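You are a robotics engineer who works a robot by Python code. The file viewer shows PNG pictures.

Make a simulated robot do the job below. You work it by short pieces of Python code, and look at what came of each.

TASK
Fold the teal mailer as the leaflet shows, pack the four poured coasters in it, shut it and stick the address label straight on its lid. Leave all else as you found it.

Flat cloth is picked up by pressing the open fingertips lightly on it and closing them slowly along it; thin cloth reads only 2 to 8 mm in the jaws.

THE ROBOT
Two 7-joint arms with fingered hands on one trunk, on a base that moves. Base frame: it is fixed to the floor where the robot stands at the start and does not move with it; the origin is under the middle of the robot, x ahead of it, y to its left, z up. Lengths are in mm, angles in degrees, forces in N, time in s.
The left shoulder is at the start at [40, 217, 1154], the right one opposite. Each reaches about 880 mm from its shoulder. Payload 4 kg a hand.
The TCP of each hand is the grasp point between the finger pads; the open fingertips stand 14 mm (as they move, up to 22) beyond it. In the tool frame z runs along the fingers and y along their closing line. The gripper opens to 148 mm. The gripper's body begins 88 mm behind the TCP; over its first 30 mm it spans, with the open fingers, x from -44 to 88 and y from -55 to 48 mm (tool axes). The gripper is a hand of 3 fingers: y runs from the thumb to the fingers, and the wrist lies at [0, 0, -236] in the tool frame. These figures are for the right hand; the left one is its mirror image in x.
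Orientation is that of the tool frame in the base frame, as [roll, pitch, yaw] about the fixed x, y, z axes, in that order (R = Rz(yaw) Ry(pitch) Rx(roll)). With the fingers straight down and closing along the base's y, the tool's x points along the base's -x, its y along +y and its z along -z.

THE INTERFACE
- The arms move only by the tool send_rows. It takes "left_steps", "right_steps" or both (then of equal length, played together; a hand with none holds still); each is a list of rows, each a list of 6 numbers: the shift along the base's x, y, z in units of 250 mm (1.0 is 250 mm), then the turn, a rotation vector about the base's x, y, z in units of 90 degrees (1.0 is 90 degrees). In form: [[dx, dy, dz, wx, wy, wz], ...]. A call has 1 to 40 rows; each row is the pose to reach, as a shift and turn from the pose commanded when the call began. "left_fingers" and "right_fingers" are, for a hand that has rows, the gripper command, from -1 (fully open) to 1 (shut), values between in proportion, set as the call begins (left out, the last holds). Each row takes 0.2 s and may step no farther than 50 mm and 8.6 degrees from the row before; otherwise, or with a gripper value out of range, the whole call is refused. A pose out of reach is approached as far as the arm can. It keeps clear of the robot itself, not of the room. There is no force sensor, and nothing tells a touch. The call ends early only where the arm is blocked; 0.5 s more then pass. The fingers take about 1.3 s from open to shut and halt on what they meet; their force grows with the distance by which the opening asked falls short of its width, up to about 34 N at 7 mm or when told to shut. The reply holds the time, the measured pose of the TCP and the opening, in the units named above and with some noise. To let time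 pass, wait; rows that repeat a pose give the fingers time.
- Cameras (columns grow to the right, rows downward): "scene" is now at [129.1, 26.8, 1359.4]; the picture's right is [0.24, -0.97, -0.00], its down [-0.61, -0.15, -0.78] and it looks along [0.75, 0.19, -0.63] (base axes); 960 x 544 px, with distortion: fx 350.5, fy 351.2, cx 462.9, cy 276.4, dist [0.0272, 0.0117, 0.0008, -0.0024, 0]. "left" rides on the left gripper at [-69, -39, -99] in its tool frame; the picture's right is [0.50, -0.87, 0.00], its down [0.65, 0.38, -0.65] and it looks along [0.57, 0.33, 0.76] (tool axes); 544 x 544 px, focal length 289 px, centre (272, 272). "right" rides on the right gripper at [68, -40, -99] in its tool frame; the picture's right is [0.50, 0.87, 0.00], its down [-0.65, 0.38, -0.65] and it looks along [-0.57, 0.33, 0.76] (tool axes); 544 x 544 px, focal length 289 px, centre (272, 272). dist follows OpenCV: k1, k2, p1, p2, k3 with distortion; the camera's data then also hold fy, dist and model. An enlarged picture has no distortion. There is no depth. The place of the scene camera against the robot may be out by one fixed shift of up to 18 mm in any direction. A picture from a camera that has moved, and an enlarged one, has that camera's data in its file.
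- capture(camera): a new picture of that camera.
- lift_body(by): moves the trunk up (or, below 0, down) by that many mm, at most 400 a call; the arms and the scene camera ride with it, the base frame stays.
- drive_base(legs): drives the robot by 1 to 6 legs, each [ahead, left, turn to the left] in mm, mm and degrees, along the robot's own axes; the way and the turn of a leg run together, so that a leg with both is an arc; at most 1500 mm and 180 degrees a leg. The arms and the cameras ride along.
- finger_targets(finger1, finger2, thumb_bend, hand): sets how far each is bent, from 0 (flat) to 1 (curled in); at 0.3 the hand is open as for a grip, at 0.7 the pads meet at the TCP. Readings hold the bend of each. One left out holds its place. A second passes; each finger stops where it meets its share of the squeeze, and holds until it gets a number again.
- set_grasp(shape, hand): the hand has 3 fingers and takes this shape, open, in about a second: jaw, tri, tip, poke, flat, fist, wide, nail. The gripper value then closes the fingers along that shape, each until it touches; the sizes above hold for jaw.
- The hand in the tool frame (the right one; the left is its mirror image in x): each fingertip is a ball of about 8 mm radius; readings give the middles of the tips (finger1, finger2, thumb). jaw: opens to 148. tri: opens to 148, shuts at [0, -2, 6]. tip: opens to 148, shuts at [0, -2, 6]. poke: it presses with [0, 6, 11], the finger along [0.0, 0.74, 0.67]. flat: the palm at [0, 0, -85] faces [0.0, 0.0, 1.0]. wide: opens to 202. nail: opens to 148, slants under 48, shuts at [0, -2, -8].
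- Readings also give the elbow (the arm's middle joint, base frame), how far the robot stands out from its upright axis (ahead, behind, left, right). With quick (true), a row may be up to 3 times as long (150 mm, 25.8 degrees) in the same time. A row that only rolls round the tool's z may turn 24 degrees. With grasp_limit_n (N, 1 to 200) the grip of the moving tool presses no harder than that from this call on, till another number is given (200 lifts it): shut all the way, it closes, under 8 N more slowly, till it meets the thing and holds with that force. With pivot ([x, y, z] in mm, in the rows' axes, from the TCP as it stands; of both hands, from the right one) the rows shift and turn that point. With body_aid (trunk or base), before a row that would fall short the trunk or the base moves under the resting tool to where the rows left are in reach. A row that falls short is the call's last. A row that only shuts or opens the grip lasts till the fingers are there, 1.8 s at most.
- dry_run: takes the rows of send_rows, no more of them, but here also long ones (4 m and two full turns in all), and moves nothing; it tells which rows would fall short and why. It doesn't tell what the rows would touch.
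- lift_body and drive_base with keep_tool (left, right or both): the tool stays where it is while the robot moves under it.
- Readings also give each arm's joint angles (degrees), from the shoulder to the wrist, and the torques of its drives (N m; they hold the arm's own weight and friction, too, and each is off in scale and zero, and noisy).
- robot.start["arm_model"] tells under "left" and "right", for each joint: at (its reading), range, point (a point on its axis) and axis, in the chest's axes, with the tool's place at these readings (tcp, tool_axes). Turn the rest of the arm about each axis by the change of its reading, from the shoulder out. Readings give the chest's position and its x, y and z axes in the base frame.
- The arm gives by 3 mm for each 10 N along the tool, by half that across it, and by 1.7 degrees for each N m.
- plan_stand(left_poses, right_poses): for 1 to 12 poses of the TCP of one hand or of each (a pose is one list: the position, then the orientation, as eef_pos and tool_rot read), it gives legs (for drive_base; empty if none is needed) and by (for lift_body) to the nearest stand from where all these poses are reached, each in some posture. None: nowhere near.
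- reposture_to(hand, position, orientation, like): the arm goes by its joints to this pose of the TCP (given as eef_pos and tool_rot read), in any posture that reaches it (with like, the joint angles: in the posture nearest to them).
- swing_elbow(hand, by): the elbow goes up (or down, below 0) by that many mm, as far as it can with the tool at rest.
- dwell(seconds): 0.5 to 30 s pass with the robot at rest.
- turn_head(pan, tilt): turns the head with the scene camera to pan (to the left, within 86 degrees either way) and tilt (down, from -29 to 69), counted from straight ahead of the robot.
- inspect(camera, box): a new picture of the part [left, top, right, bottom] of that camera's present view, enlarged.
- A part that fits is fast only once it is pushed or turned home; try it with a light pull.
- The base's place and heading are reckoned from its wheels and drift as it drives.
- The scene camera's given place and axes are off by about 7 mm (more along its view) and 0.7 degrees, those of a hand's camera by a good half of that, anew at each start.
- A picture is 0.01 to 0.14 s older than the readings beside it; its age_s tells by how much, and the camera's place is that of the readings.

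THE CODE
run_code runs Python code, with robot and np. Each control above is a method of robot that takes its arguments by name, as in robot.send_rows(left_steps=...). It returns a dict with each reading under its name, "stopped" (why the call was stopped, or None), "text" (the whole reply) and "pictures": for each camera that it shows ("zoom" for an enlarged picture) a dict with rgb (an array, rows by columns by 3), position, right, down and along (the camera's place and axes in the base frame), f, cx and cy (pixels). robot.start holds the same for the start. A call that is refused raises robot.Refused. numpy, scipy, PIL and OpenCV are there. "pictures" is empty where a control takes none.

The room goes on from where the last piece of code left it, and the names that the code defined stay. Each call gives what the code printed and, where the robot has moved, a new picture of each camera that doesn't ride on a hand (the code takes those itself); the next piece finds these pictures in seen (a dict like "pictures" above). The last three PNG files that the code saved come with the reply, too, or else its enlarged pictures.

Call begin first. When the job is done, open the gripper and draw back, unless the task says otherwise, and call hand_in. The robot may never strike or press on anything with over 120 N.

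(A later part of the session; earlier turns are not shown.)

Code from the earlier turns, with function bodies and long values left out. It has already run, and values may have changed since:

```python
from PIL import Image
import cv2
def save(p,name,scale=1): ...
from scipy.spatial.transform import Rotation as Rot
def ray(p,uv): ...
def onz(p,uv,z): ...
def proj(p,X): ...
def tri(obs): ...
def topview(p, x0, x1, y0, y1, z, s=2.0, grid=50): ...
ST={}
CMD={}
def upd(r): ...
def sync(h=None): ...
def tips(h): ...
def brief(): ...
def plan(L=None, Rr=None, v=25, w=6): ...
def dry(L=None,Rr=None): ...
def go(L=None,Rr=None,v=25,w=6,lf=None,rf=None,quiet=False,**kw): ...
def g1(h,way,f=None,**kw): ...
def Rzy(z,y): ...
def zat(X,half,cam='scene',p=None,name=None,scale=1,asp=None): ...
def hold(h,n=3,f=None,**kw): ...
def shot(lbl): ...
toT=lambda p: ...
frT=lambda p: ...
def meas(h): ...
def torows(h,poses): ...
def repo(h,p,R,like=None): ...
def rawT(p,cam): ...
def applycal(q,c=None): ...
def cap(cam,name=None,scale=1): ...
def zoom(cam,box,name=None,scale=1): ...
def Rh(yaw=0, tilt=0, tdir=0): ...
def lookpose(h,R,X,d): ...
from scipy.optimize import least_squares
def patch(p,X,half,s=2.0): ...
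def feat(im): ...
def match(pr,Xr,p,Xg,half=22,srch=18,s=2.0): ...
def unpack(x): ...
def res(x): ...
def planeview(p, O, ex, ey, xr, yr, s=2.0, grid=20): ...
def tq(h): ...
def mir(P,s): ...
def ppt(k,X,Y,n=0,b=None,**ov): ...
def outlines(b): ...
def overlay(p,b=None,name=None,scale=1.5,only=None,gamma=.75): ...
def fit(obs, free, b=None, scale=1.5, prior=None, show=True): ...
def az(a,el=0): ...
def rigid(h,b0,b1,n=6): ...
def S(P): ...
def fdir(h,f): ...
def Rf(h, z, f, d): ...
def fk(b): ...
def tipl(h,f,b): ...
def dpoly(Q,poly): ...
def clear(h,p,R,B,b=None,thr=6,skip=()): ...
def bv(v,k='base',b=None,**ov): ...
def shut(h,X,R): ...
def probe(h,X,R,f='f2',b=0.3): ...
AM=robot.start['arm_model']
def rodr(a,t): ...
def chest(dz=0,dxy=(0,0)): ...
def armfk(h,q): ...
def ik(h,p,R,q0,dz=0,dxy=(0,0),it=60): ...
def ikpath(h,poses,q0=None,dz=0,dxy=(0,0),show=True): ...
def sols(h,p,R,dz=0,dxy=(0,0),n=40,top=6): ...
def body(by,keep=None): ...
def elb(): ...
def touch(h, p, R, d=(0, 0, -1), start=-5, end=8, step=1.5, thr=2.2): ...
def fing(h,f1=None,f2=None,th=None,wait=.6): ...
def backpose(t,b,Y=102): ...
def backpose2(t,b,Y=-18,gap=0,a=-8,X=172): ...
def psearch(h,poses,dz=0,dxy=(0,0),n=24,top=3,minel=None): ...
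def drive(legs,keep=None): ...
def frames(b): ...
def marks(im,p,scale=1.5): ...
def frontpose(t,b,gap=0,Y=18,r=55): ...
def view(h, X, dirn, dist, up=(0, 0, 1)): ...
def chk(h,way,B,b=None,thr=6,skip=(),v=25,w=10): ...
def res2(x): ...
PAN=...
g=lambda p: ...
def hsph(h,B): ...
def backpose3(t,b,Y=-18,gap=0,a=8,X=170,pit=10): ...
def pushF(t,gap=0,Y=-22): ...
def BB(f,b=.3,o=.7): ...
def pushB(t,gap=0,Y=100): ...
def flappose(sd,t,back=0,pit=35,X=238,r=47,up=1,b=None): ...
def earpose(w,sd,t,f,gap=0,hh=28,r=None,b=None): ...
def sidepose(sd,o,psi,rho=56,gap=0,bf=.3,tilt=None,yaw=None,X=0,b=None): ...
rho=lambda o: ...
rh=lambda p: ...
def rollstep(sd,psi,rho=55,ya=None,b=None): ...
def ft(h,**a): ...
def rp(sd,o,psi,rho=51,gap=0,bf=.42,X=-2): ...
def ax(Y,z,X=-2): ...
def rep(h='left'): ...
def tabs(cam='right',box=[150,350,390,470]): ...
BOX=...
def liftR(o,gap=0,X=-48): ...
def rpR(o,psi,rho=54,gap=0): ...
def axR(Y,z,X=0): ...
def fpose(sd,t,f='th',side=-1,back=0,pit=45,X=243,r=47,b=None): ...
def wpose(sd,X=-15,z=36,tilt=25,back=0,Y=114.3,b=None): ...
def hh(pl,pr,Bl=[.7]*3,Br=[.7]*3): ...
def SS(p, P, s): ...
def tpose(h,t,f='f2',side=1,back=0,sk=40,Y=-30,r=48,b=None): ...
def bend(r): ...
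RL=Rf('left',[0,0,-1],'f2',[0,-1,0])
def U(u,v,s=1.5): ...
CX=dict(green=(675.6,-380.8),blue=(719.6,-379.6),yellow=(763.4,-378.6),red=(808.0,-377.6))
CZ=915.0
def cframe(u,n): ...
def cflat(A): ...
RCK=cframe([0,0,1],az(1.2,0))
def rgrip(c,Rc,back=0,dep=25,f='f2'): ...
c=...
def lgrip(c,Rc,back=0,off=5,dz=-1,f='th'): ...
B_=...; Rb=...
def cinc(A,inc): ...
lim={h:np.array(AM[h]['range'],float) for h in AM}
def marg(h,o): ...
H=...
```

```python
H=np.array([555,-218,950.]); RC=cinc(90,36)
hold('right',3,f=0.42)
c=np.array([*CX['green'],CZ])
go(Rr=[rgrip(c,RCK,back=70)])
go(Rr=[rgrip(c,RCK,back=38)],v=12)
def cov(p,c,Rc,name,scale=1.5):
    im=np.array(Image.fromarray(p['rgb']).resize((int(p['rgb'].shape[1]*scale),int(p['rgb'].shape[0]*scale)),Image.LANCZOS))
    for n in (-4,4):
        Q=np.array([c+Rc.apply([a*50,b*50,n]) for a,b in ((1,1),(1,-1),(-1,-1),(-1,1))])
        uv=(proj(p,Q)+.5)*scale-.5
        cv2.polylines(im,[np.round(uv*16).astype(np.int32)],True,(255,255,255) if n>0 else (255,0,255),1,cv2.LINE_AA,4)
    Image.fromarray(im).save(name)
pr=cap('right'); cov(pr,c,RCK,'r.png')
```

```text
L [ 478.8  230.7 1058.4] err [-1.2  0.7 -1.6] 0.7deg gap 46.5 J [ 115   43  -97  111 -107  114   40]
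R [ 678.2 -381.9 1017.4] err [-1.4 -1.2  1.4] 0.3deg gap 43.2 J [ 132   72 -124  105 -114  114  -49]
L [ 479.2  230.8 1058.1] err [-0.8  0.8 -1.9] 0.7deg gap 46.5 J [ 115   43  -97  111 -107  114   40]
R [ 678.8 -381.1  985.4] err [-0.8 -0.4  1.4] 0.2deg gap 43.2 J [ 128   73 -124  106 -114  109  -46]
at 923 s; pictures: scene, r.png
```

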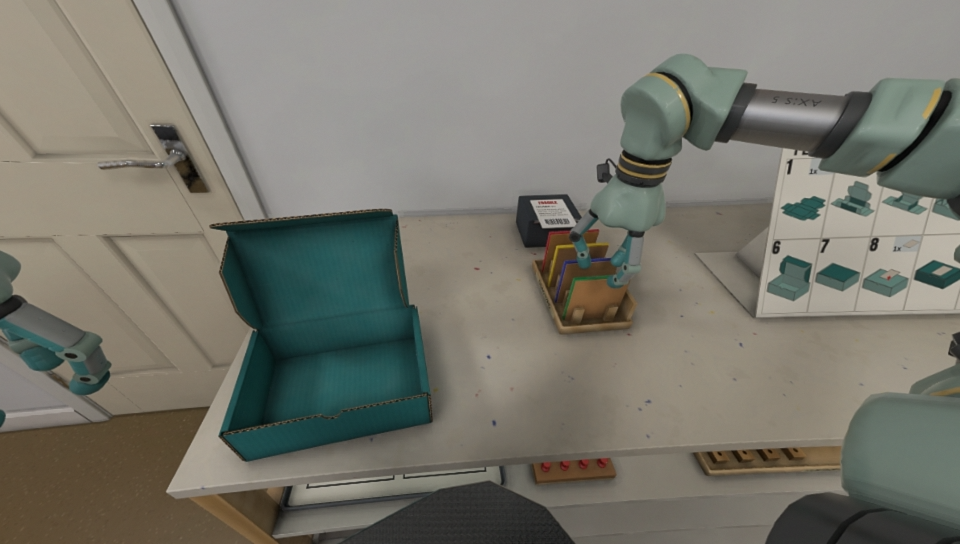

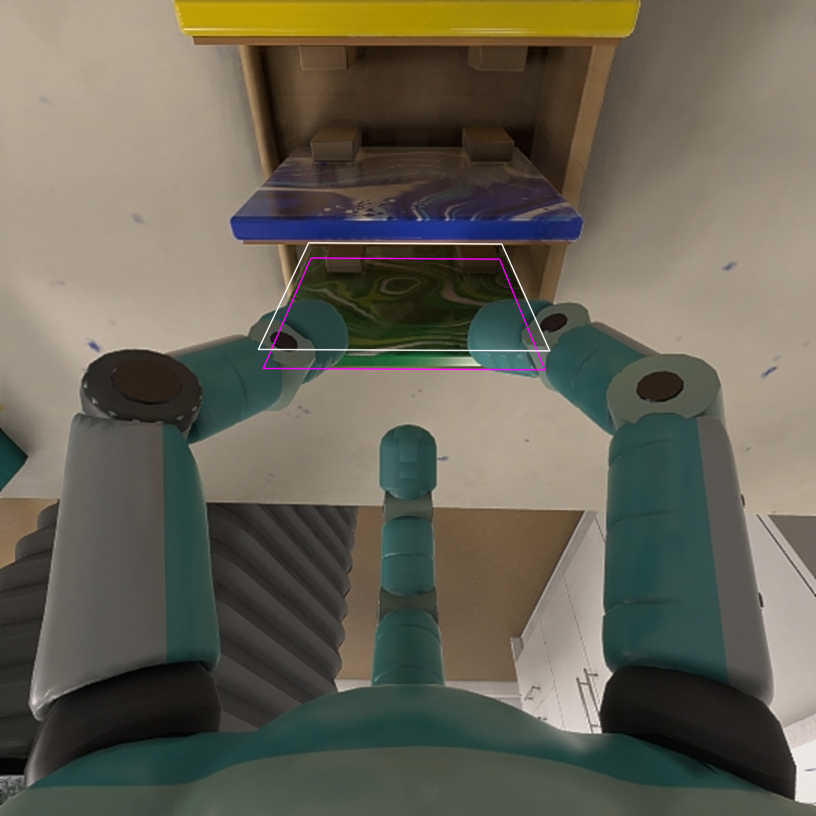

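```python
go(Rr=[rgrip(c,RCK)],v=10)
hold('right',7,f=1,grasp_limit_n=30); brief(); print(ST['right_fingertips'])
go(Rr=[rgrip(c+[0,0,12],RCK)],v=4)
ps=zoom('scene',[500,215,680,345]); cov(ps,c+[0,0,12],RCK,'s1.png',1)
go(Rr=[rgrip(c+[0,0,60],RCK)],v=8)
pr=cap('right'); cov(pr,c+[0,0,60],RCK,'r.png'); print(ST['right_fingertips'])
ps=zoom('scene',[500,205,690,345]); cov(ps,c+[0,0,60],RCK,'s2.png',1)
```

```text
L [ 479.   230.7 1058.2] err [-1.   0.7 -1.8] 0.7deg gap 46.5 J [ 115   43  -97  111 -107  114   40]
R [ 677.  -379.4  947. ] err [-2.6  1.4  1. ] 0.2deg gap 43.2 J [ 122   74 -123  108 -115  102  -42]
L [ 479.1  230.7 1058.2] err [-0.9  0.7 -1.8] 0.7deg gap 46.5 J [ 115   43  -97  111 -107  114   40]
R [ 676.6 -380.6  946.6] err [-3.   0.2  0.6] 0.2deg gap 7.1 J [ 122   74 -123  108 -115  102  -42]
[[5.4, 2.2, 5.2], [-12.6, 7.5, 4.8], [0.4, -7.7, 4.5]]
L [ 479.1  230.7 1058.2] err [-0.9  0.7 -1.8] 0.7deg gap 46.5 J [ 115   43  -97  111 -107  114   40]
R [ 678.9 -380.6  959.4] err [-0.7  0.1  1.4] 0.1deg gap 7.1 J [ 124   74 -123  107 -115  105  -43]
L [ 479.1  230.8 1058.2] err [-0.9  0.8 -1.8] 0.7deg gap 46.5 J [ 115   43  -97  111 -107  114   40]
R [ 679.4 -379.6 1008.8] err [-0.2  1.1  2.8] 0.2deg gap 7.2 J [ 130   72 -122  106 -115  113  -48]
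[[5.1, 1.8, 4.0], [-12.6, 7.5, 4.8], [0.2, -7.1, 3.9]]
at 930 s; pictures: scene, s1.png, r.png, s2.png
```

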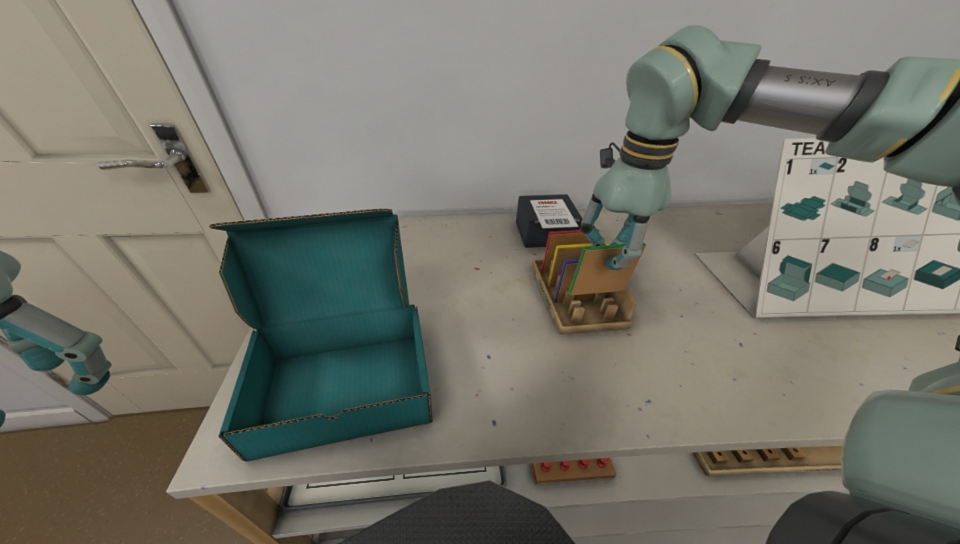

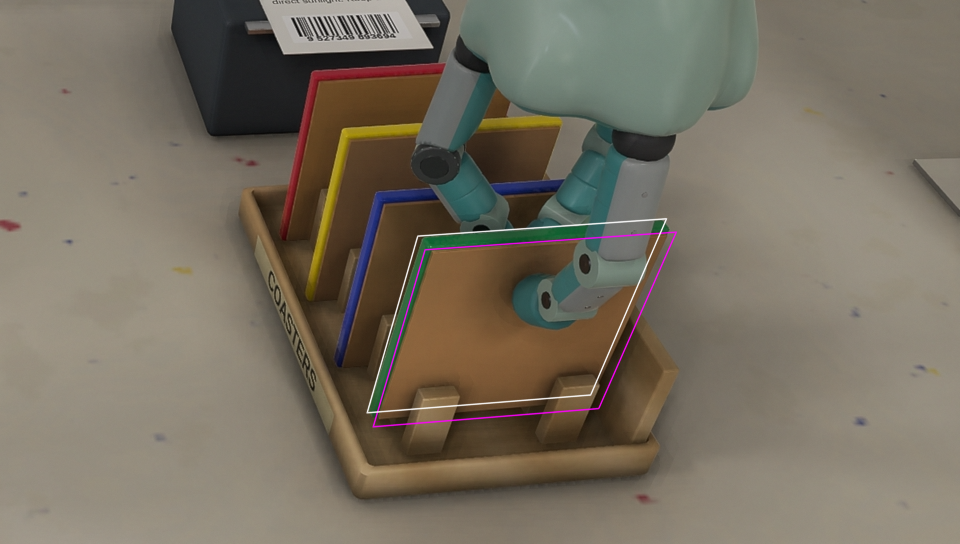

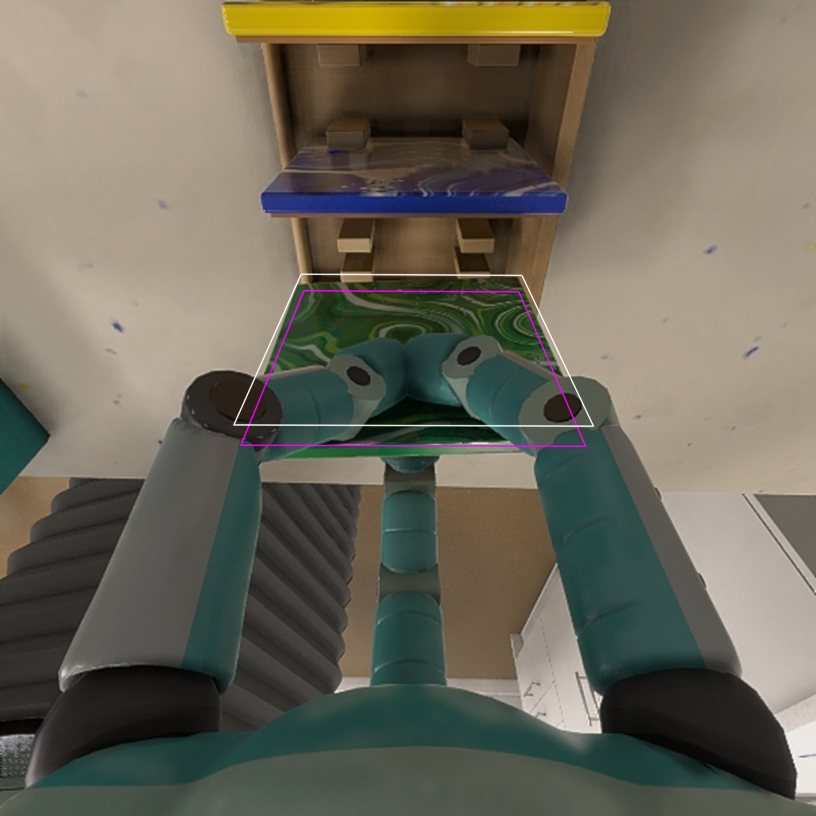

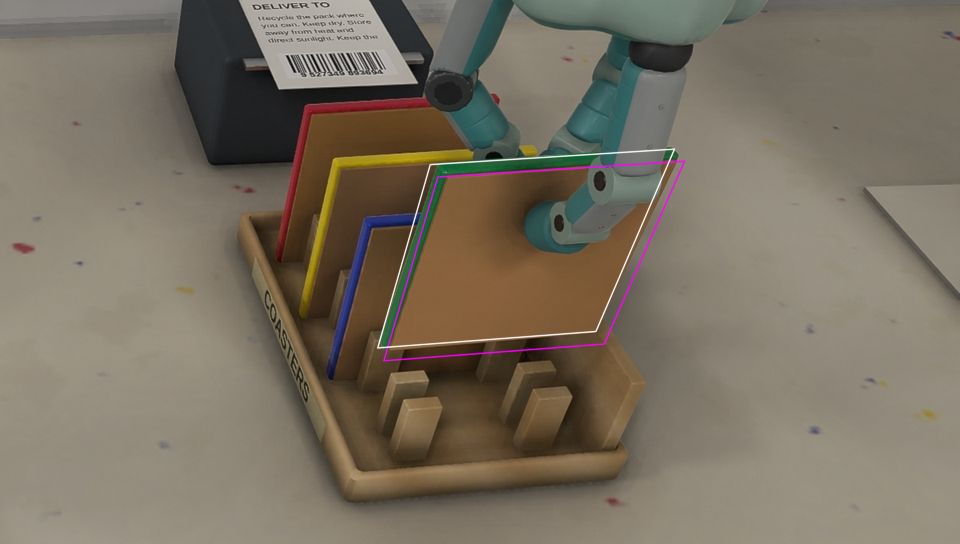

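```python
def carryR(c):
    wr=[rgrip(c+[-10,0,115],RCK),rgrip([600,-300,1020],cinc(50,65)),rgrip(H+[0,-20,25],RC),rgrip(H,RC)]
    return wr
wr=carryR(c); n=chk('right',wr,[.66]*3,thr=15); d=dry(Rr=wr); print(n,d)
if n==0 and 'every' in d: go(Rr=wr,v=20,w=5)
hold('left',5,f=-1)
wl=[(np.array([470,60,1080.]),RL),lgrip(H+[-40,0,20],RC,back=110),lgrip(H,RC,back=70)]
n=chk('left',wl+[lgrip(H,RC)],[.3]*3,thr=12); d=dry(L=wl+[lgrip(H,RC)]); print(n,d)
if n==0 and 'every' in d: go(L=wl,w=8)
print(ST['right_fingertips'])
pl=cap('left'); cov(pl,H,RC,'l.png')
pr=cap('right'); cov(pr,H,RC,'r.png')
ps=zat(H,70); cov(ps,H,RC,'s1.png',1)
```

```text
0 every row is in reach
L [ 479.   230.7 1058.2] err [-1.   0.7 -1.8] 0.7deg gap 46.5 J [ 115   43  -97  111 -107  114   40]
R [ 553.8 -238.7  973.2] err [-1.2  2.   1.7] 0.4deg gap 7.2 J [ 124   97 -129  130  -72   55 -127]
0 every row is in reach
L [ 553.3 -167.2 1006.5] err [-1.7  2.7 -1.2] 0.6deg gap 147.0 J [  83    2  -73   98 -109   86  139]
R [ 554.1 -238.9  973.6] err [-0.9  1.8  2.1] 0.5deg gap 7.2 J [ 124   97 -129  131  -72   55 -126]
[[5.1, 1.8, 4.0], [-12.5, 8.1, 5.6], [-0.5, -5.9, 3.1]]
at 943 s; pictures: scene, l.png, r.png, s1.png
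```

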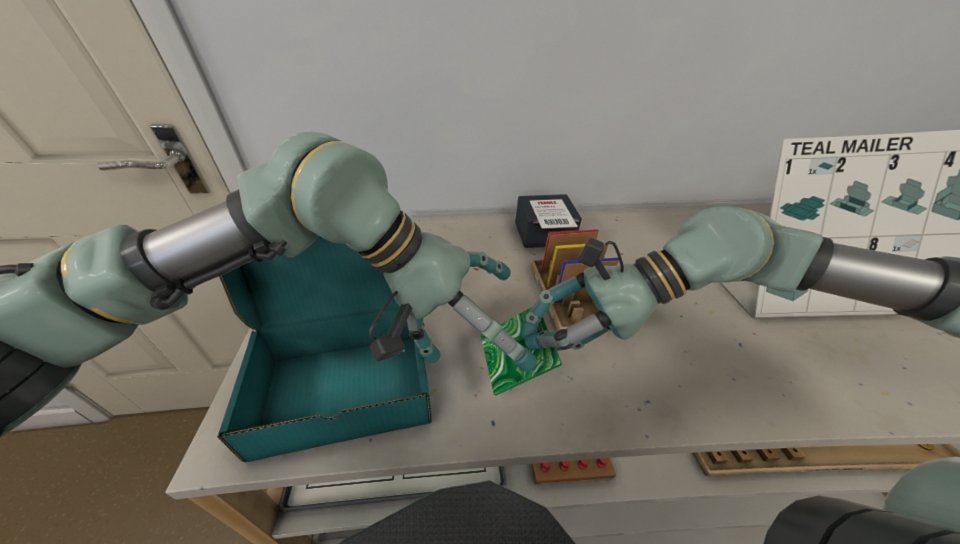

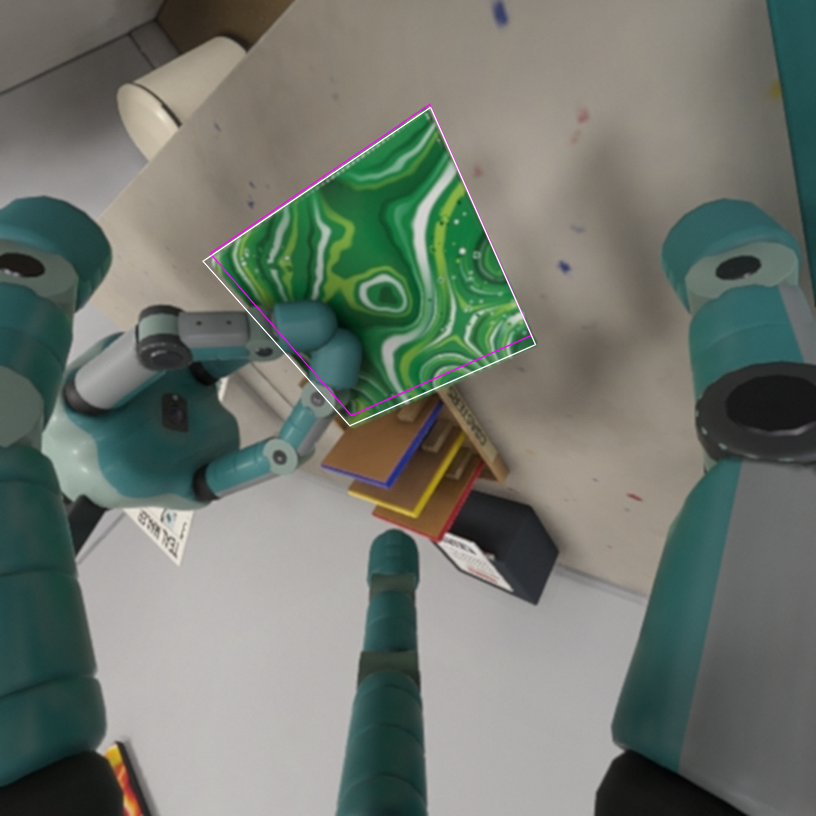

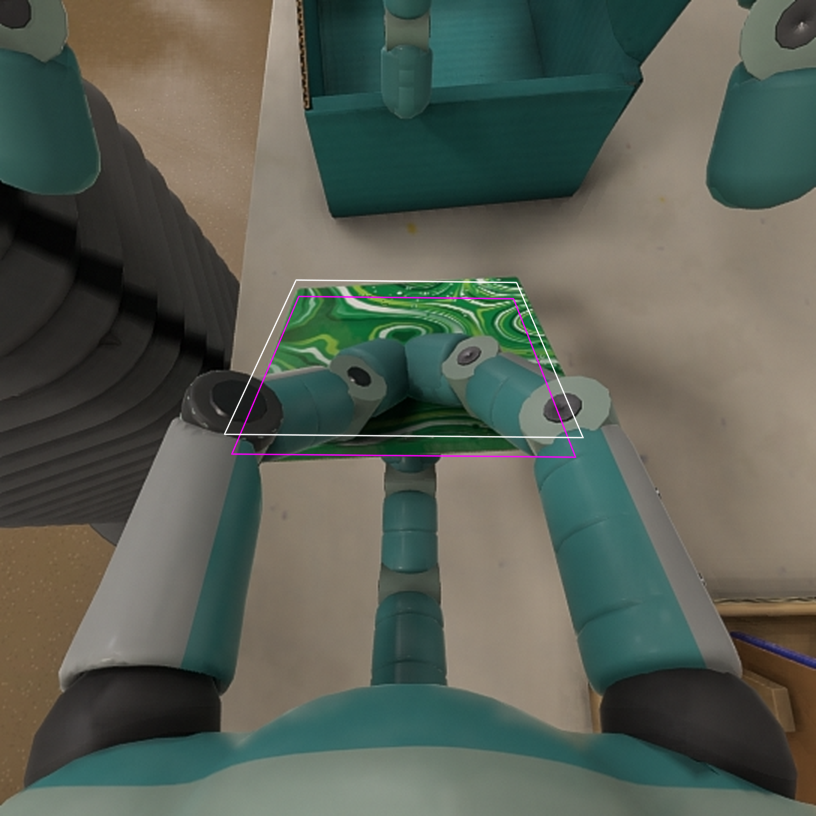

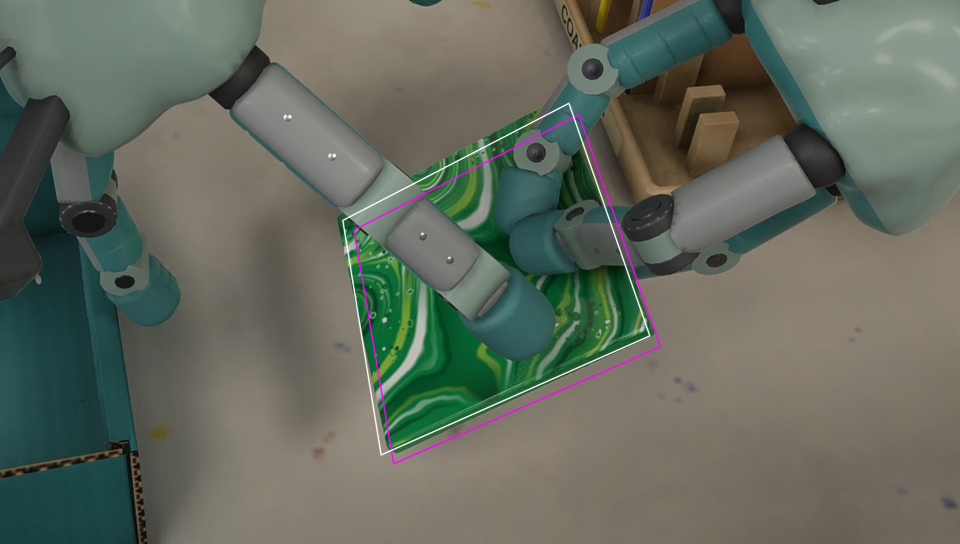

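```python
def cfit(c,Rc,obs,size=None):
    # obs: (picture,scale,u,v) corners of the painted face, matched to the nearest model corner
    K=np.array([[1,1],[1,-1],[-1,-1],[-1,1.]]); O=[]
    for p,s,u,v in obs:
        uv=np.array(U(u,v,s)); Q=c+Rc.apply(np.c_[K*49,[3.5]*4]); i=np.linalg.norm(proj(p,Q)-uv,axis=1).argmin(); O.append((p,uv,K[i]))
    def mk(x): return c+x[:3],Rc*Rot.from_rotvec(np.radians(x[3:6]))
    def r(x):
        cc,RR=mk(x); h=(size or x[6])/2; o=[]
        for p,uv,k in O:
            X=cc+RR.apply([k[0]*h,k[1]*h,3.5]); o_,d=ray(p,uv); e=(X-o_)-d*((X-o_)@d); o+=list(e*(.5 if p['rgb'].shape[1]==960 else 1))
        return np.r_[o,x[:6]*.03,(x[6]-99)*.05]
    s=least_squares(r,np.r_[np.zeros(6),99.]); cc,RR=mk(s.x)
    print('d(u,w,n)',np.round(Rc.inv().apply(s.x[:3]),1),'rot',np.round(s.x[3:6],1),'size %.1f'%s.x[6],'res',np.round(np.linalg.norm(s.fun[:3*len(O)].reshape(-1,3),axis=1),1))
    return cc,RR
c2,R2c=cfit(H,RC,[(pl,1.5,431,108),(pl,1.5,535,343),(pl,1.5,351,424),(pl,1.5,211,259),(pr,1.5,298,289),(pr,1.5,518,277),(ps,1,339,218),(ps,1,385,447),(ps,1,646,329)])
print(hh(lgrip(c2,R2c),CMD['right'],[.3]*3,[.68]*3))
go(L=[lgrip(c2,R2c,back=35),lgrip(c2,R2c,dz=-1.5)],v=12); hold('left',2); brief()
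pl=cap('left'); cov(pl,c2,R2c,'l.png')
pr=cap('right'); cov(pr,c2,R2c,'r.png')
```

```text
d(u,w,n) [-0.6  0.7 -0.8] rot [2.9 0.3 0.3] size 98.4 res [0.6 0.9 0.8 0.2 0.9 1.3 0.3 1.3 1.4]
(24, 'f1m', 'thm')
L [ 553.2 -208.5  947.2] err [-2.3  2.8 -2.6] 0.7deg gap 147.0 J [  78   -3  -79   97 -118   80  146]
R [ 554.2 -239.1  973.5] err [-0.8  1.7  2. ] 0.5deg gap 7.2 J [ 124   97 -129  131  -72   55 -126]
L [ 553.3 -208.4  946.8] err [-2.2  2.8 -3. ] 0.8deg gap 147.0 J [  78   -3  -79   97 -118   80  146]
R [ 554.2 -239.1  973.5] err [-0.8  1.7  2. ] 0.5deg gap 7.2 J [ 124   97 -129  131  -72   55 -126]
at 945 s; pictures: scene, l.png, r.png
```

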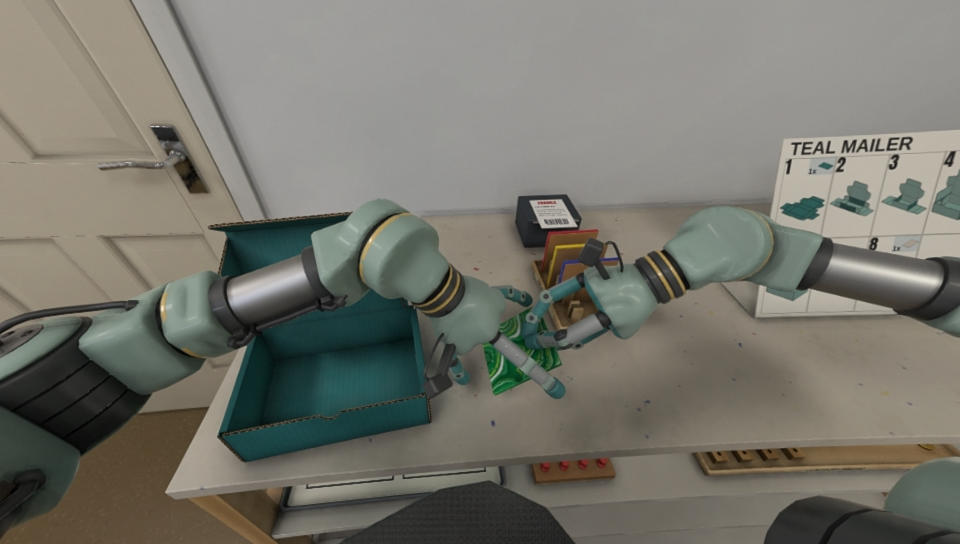

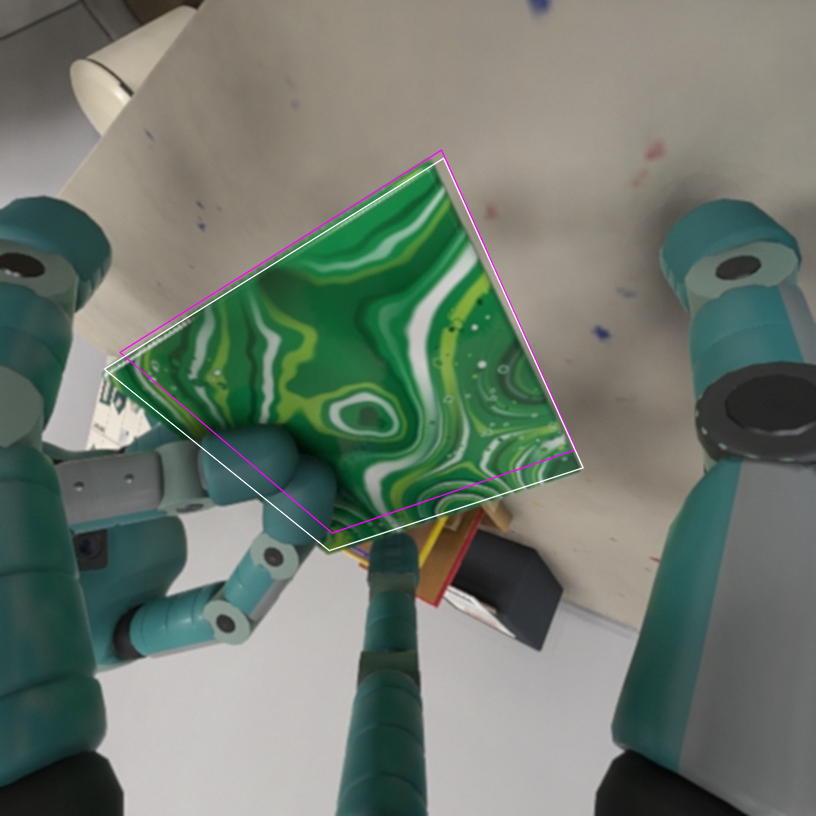

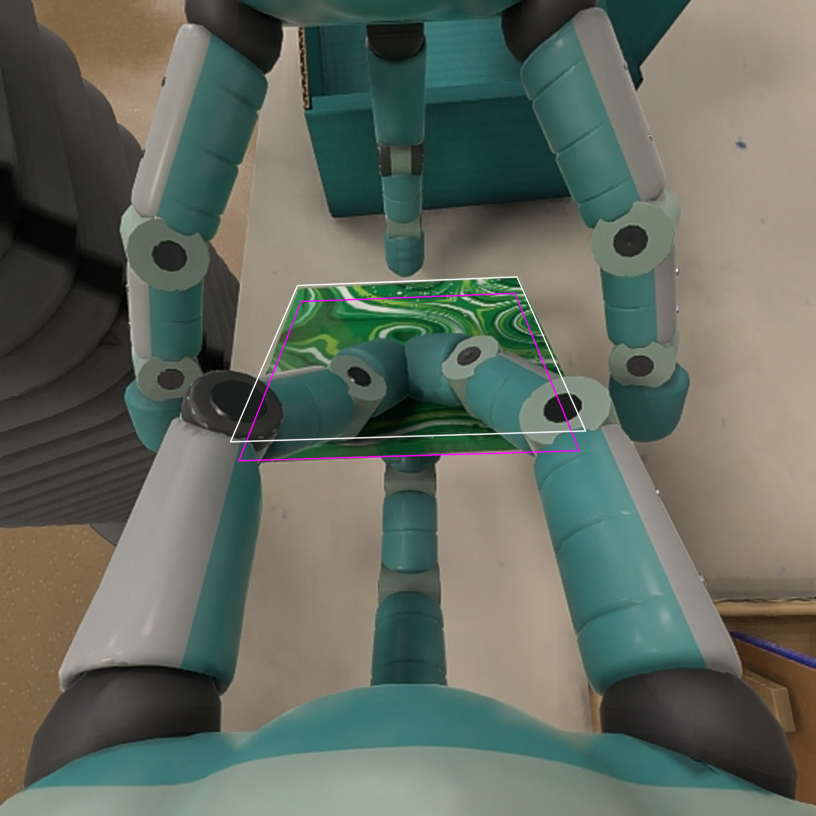

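```python
def servo(h,p,R,n=2,tol=1.0):
    for i in range(n):
        m=meas(h); e=np.array(p)-m[0]; eR=R*m[1].inv()
        if np.linalg.norm(e)<tol: break
        g1(h,[(CMD[h][0]+e,eR*CMD[h][1])]*2,quiet=True)
    m=meas(h); print(h,'servo err',np.round(m[0]-p,1))
servo('left',*lgrip(c2,R2c,dz=-1.5))
hold('left',1,grasp_limit_n=25)
fing('left',bend(57),bend(57),bend(47),wait=.8)
print([round(float(np.hypot(*t[:2])),1) for t in ST['left_fingertips']],ST['left_bend']); brief()
pl=cap('left'); cov(pl,c2,R2c,'l.png')
pr=cap('right'); cov(pr,c2,R2c,'r.png')
ps=zat(H,70); save(ps,'s1.png')
```

```text
left servo err [ 0.5 -0.5 -2.3]
left [[-53.9, 30.6, 5.8], [52.6, 29.3, 5.8], [-0.6, -49.3, 6.8]]
[62.0, 60.2, 49.3] [0.41, 0.42, 0.47]
L [ 556.3 -210.8  946.9] err [-1.7  3.  -4.7] 0.6deg gap 80.8 J [  78   -4  -79   96 -118   80  146]
R [ 554.6 -238.2  973.6] err [-0.4  2.5  2.1] 0.5deg gap 7.1 J [ 124   97 -129  131  -72   54 -126]
at 949 s; pictures: scene, l.png, r.png, s1.png
```

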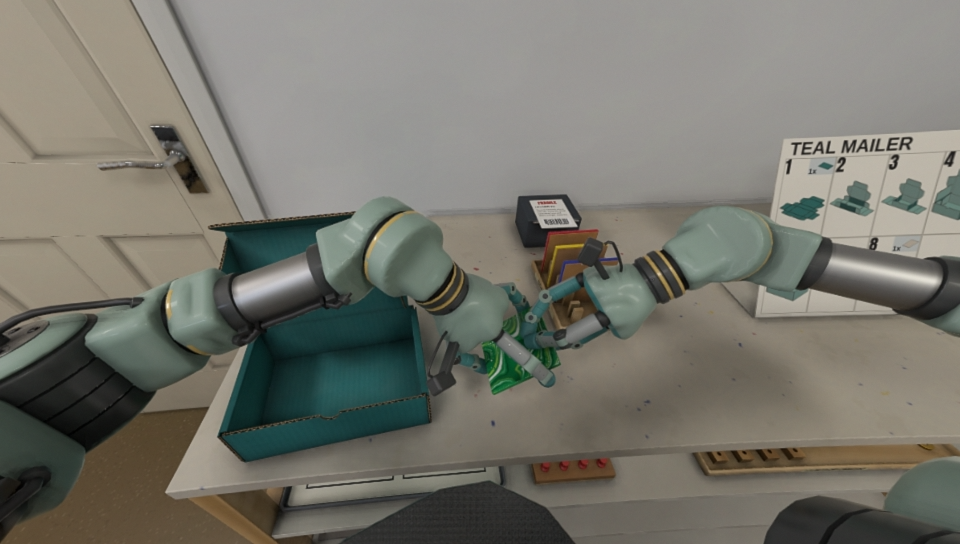

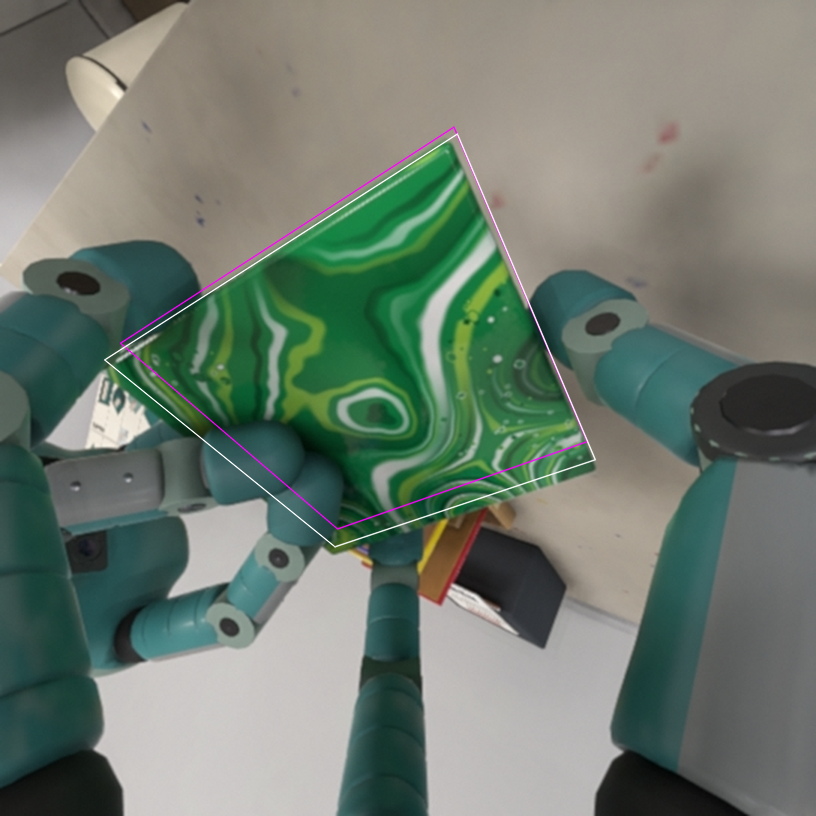

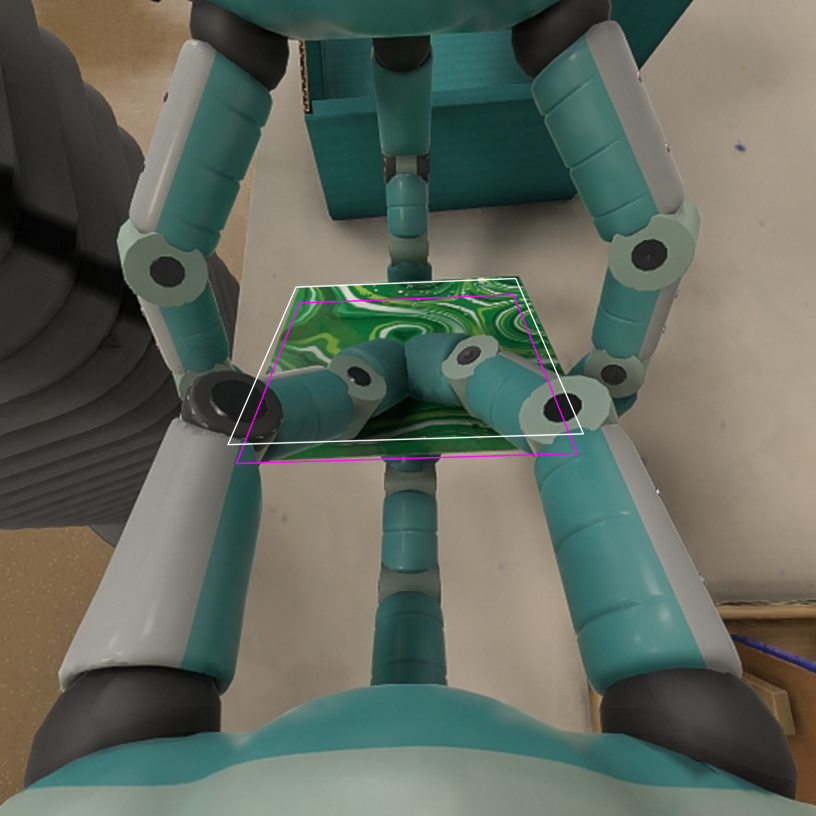

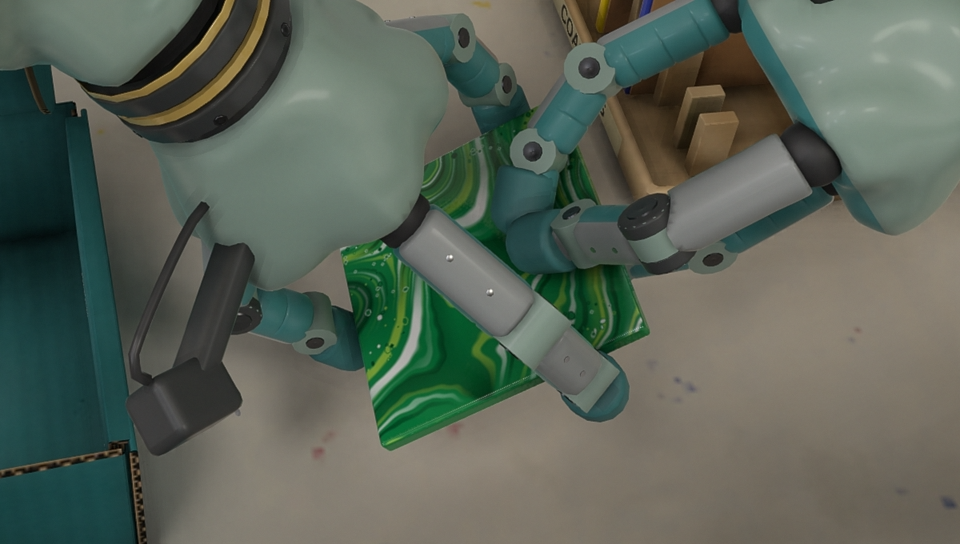

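```python
hold('right',5,f=0.55); brief()
print([round(float(np.hypot(*t[:2])),1) for t in ST['left_fingertips']])
pl=cap('left'); cov(pl,c2,R2c,'l.png')
pr=cap('right'); cov(pr,c2,R2c,'r.png')
```

```text
L [ 556.4 -211.4  948.8] err [-1.6  2.4 -2.8] 0.5deg gap 78.9 J [  78   -3  -79   96 -118   80  145]
R [ 554.6 -240.4  973.9] err [-0.4  0.4  2.4] 0.4deg gap 33.3 J [ 124   97 -129  131  -72   55 -126]
[61.9, 61.7, 45.8]
at 951 s; pictures: scene, l.png, r.png
```

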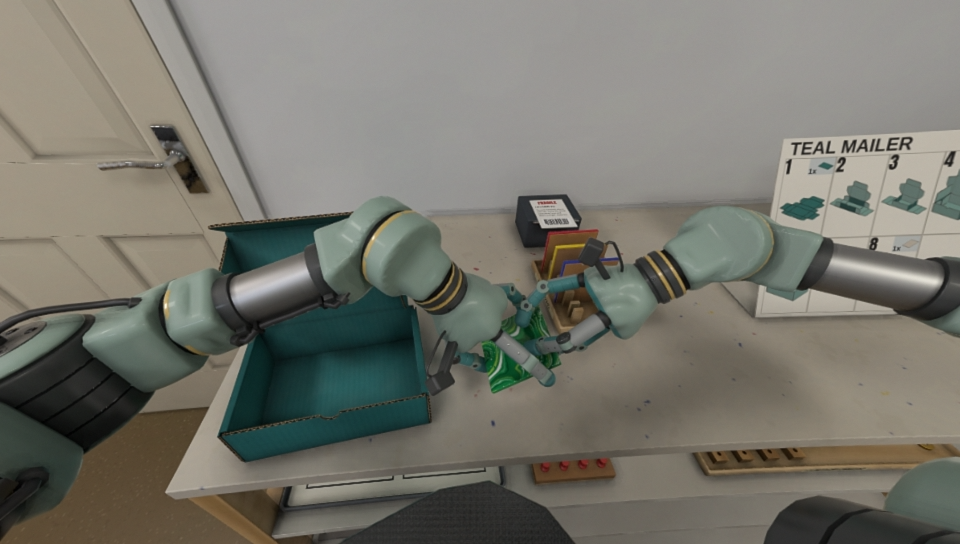

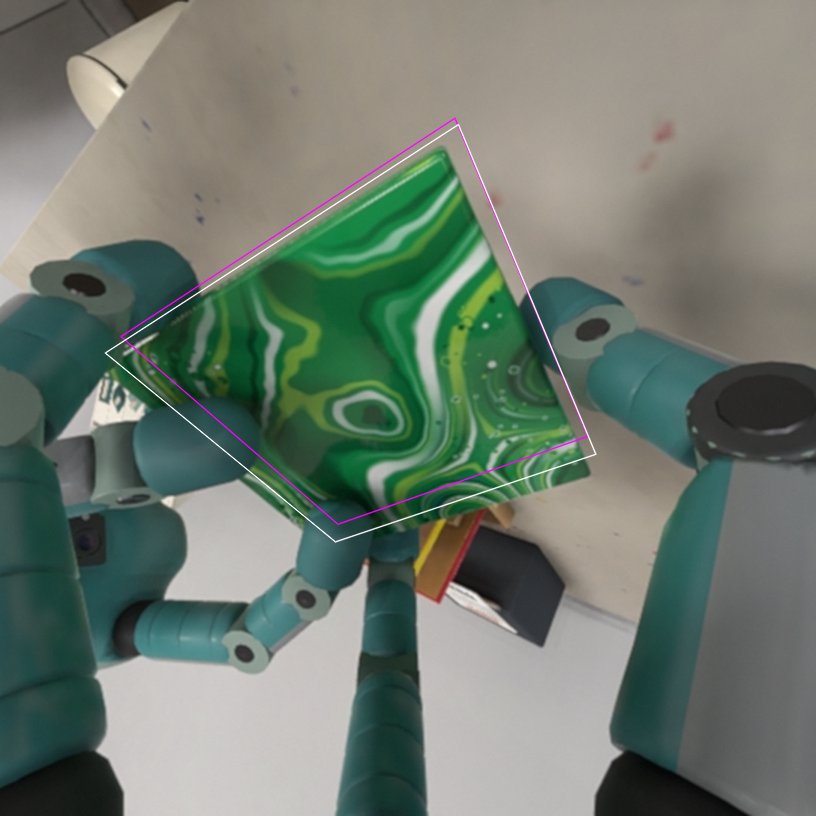

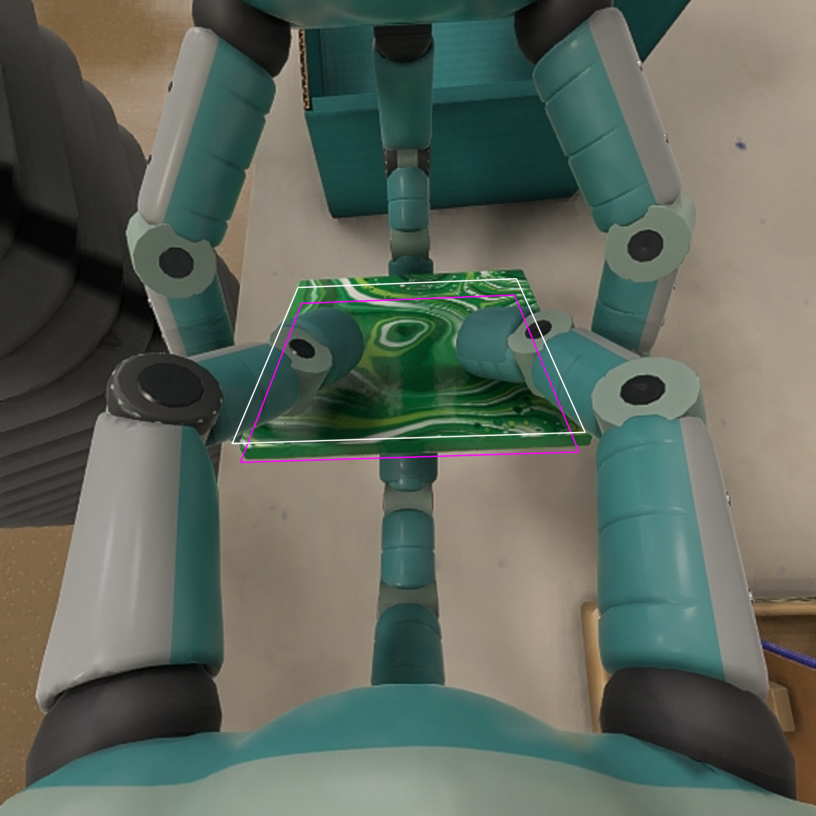

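```python
c3,R3c=cfit(c2,R2c,[(pl,1.5,445,148),(pl,1.5,592,473),(pr,1.5,302,281),(pr,1.5,523,270),(pr,1.5,590,433)],size=98.4)
m=meas('left'); GP=m[1].inv().apply(c3-m[0]); GR=m[1].inv()*R3c
print('in hand',GP,np.round((GR*(lgrip(H,RC)[1].inv()*RC).inv()).as_rotvec(degrees=True),1))
def lcar(c,Rc): R=Rc*GR.inv(); return np.array(c)-R.apply(GP),R
def cchk(way,thr=5):
    bad=0
    g=np.array([[a,b,n] for a in (-49,-25,0,25,49) for b in (-49,-25,0,25,49) for n in (-4,4)],float); Fm=frames(BOX)
    for i,(p,R) in enumerate(plan(L=way,v=15,w=8)['left']):
        Wc=p+R.apply(GP+GR.apply(g))
        for k in PAN:
            if k=='base': continue
            d=dpoly((Wc-Fm[k][1])@Fm[k][0],PAN[k][3]).min()-1.4
            if d<thr: print(i,k,round(d,1)); bad+=1
    return bad
go(Rr=[rgrip(H,RC,back=50),rgrip(H,RC,back=110)],v=15)
Rb=cflat(BOX['yaw']); PL=(-13,-12)
def cpos(z,dx=0): return ppt('base',PL[0]+dx,PL[1],z)
wl=[lcar(H+[-15,10,45],cinc(85,28)),lcar([505,-120,1010],cflat(50)),lcar(cpos(135,-50),Rb),lcar(cpos(110),Rb)]
Bl=[.41,.41,.48]
n=chk('left',wl+[lcar(cpos(12),Rb)],Bl,thr=8)+cchk(wl+[lcar(cpos(12),Rb)]); d=dry(L=wl+[lcar(cpos(6),Rb)]); print(n,d)
```

```text
d(u,w,n) [2.3 1.9 3. ] rot [ 0.9  2.6 -0.1] size 99.0 res [1.3 0.3 0.8 0.6 0.2]
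in hand [1.  7.8 0.6] [2.8 1.  0.2]
L [ 556.5 -211.3  948.8] err [-1.6  2.5 -2.8] 0.5deg gap 78.9 J [  78   -3  -79   96 -119   79  145]
R [ 553.7 -328.7 1037.7] err [-1.3  1.   1.6] 0.4deg gap 33.5 J [ 124  107 -110  121  -73   86 -140]
19 [566.7  21.5 875.3] base/f1T:3 base/f2d:7 base/f2T:1 base/thd:3 base/thT:-2 table/f1T:5 table/f2T:3 table/thd:6 table/thT:0
1 every row is in reach
at 954 s; pictures: scene
```

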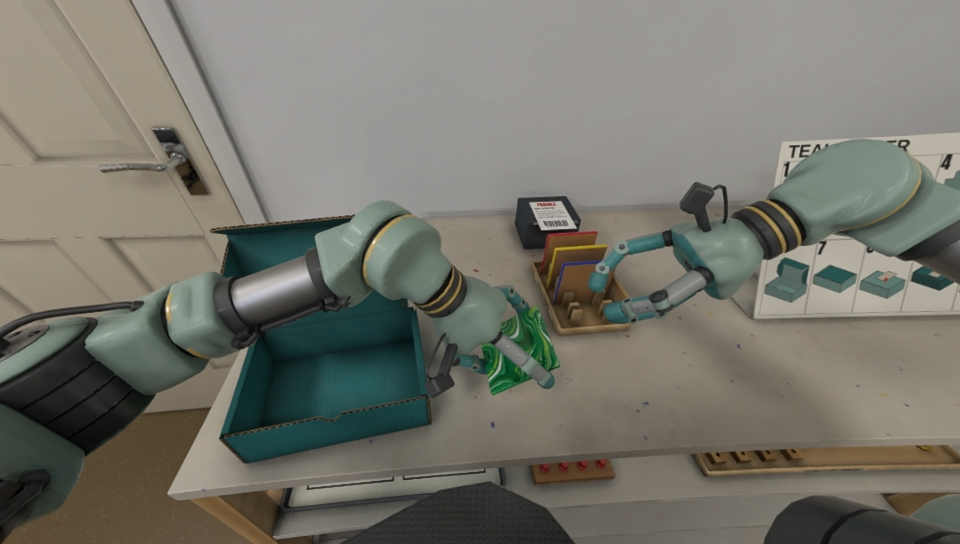

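```python
ok=go(L=wl,v=18,w=5)
print([round(float(np.hypot(*t[:2])),1) for t in ST['left_fingertips']])
m=meas('left'); cc=m[0]+m[1].apply(GP); RR=m[1]*GR
pl=cap('left'); cov(pl,cc,RR,'l.png'); overlay(pl,name='l2.png')
ps=zoom('scene',[170,180,490,470]); overlay(ps,name='s1.png',scale=1)
```

```text
L [566.5  22.  971.2] err [-0.2  0.6 -2.1] 0.7deg gap 78.9 J [ 105    8 -101   94 -104   99   40]
R [ 555.  -327.8 1035.9] err [ 0.   1.9 -0.2] 0.5deg gap 33.5 J [ 124  107 -111  121  -73   86 -140]
[61.7, 61.7, 45.8]
at 959 s; pictures: scene, l.png, l2.png, s1.png
```

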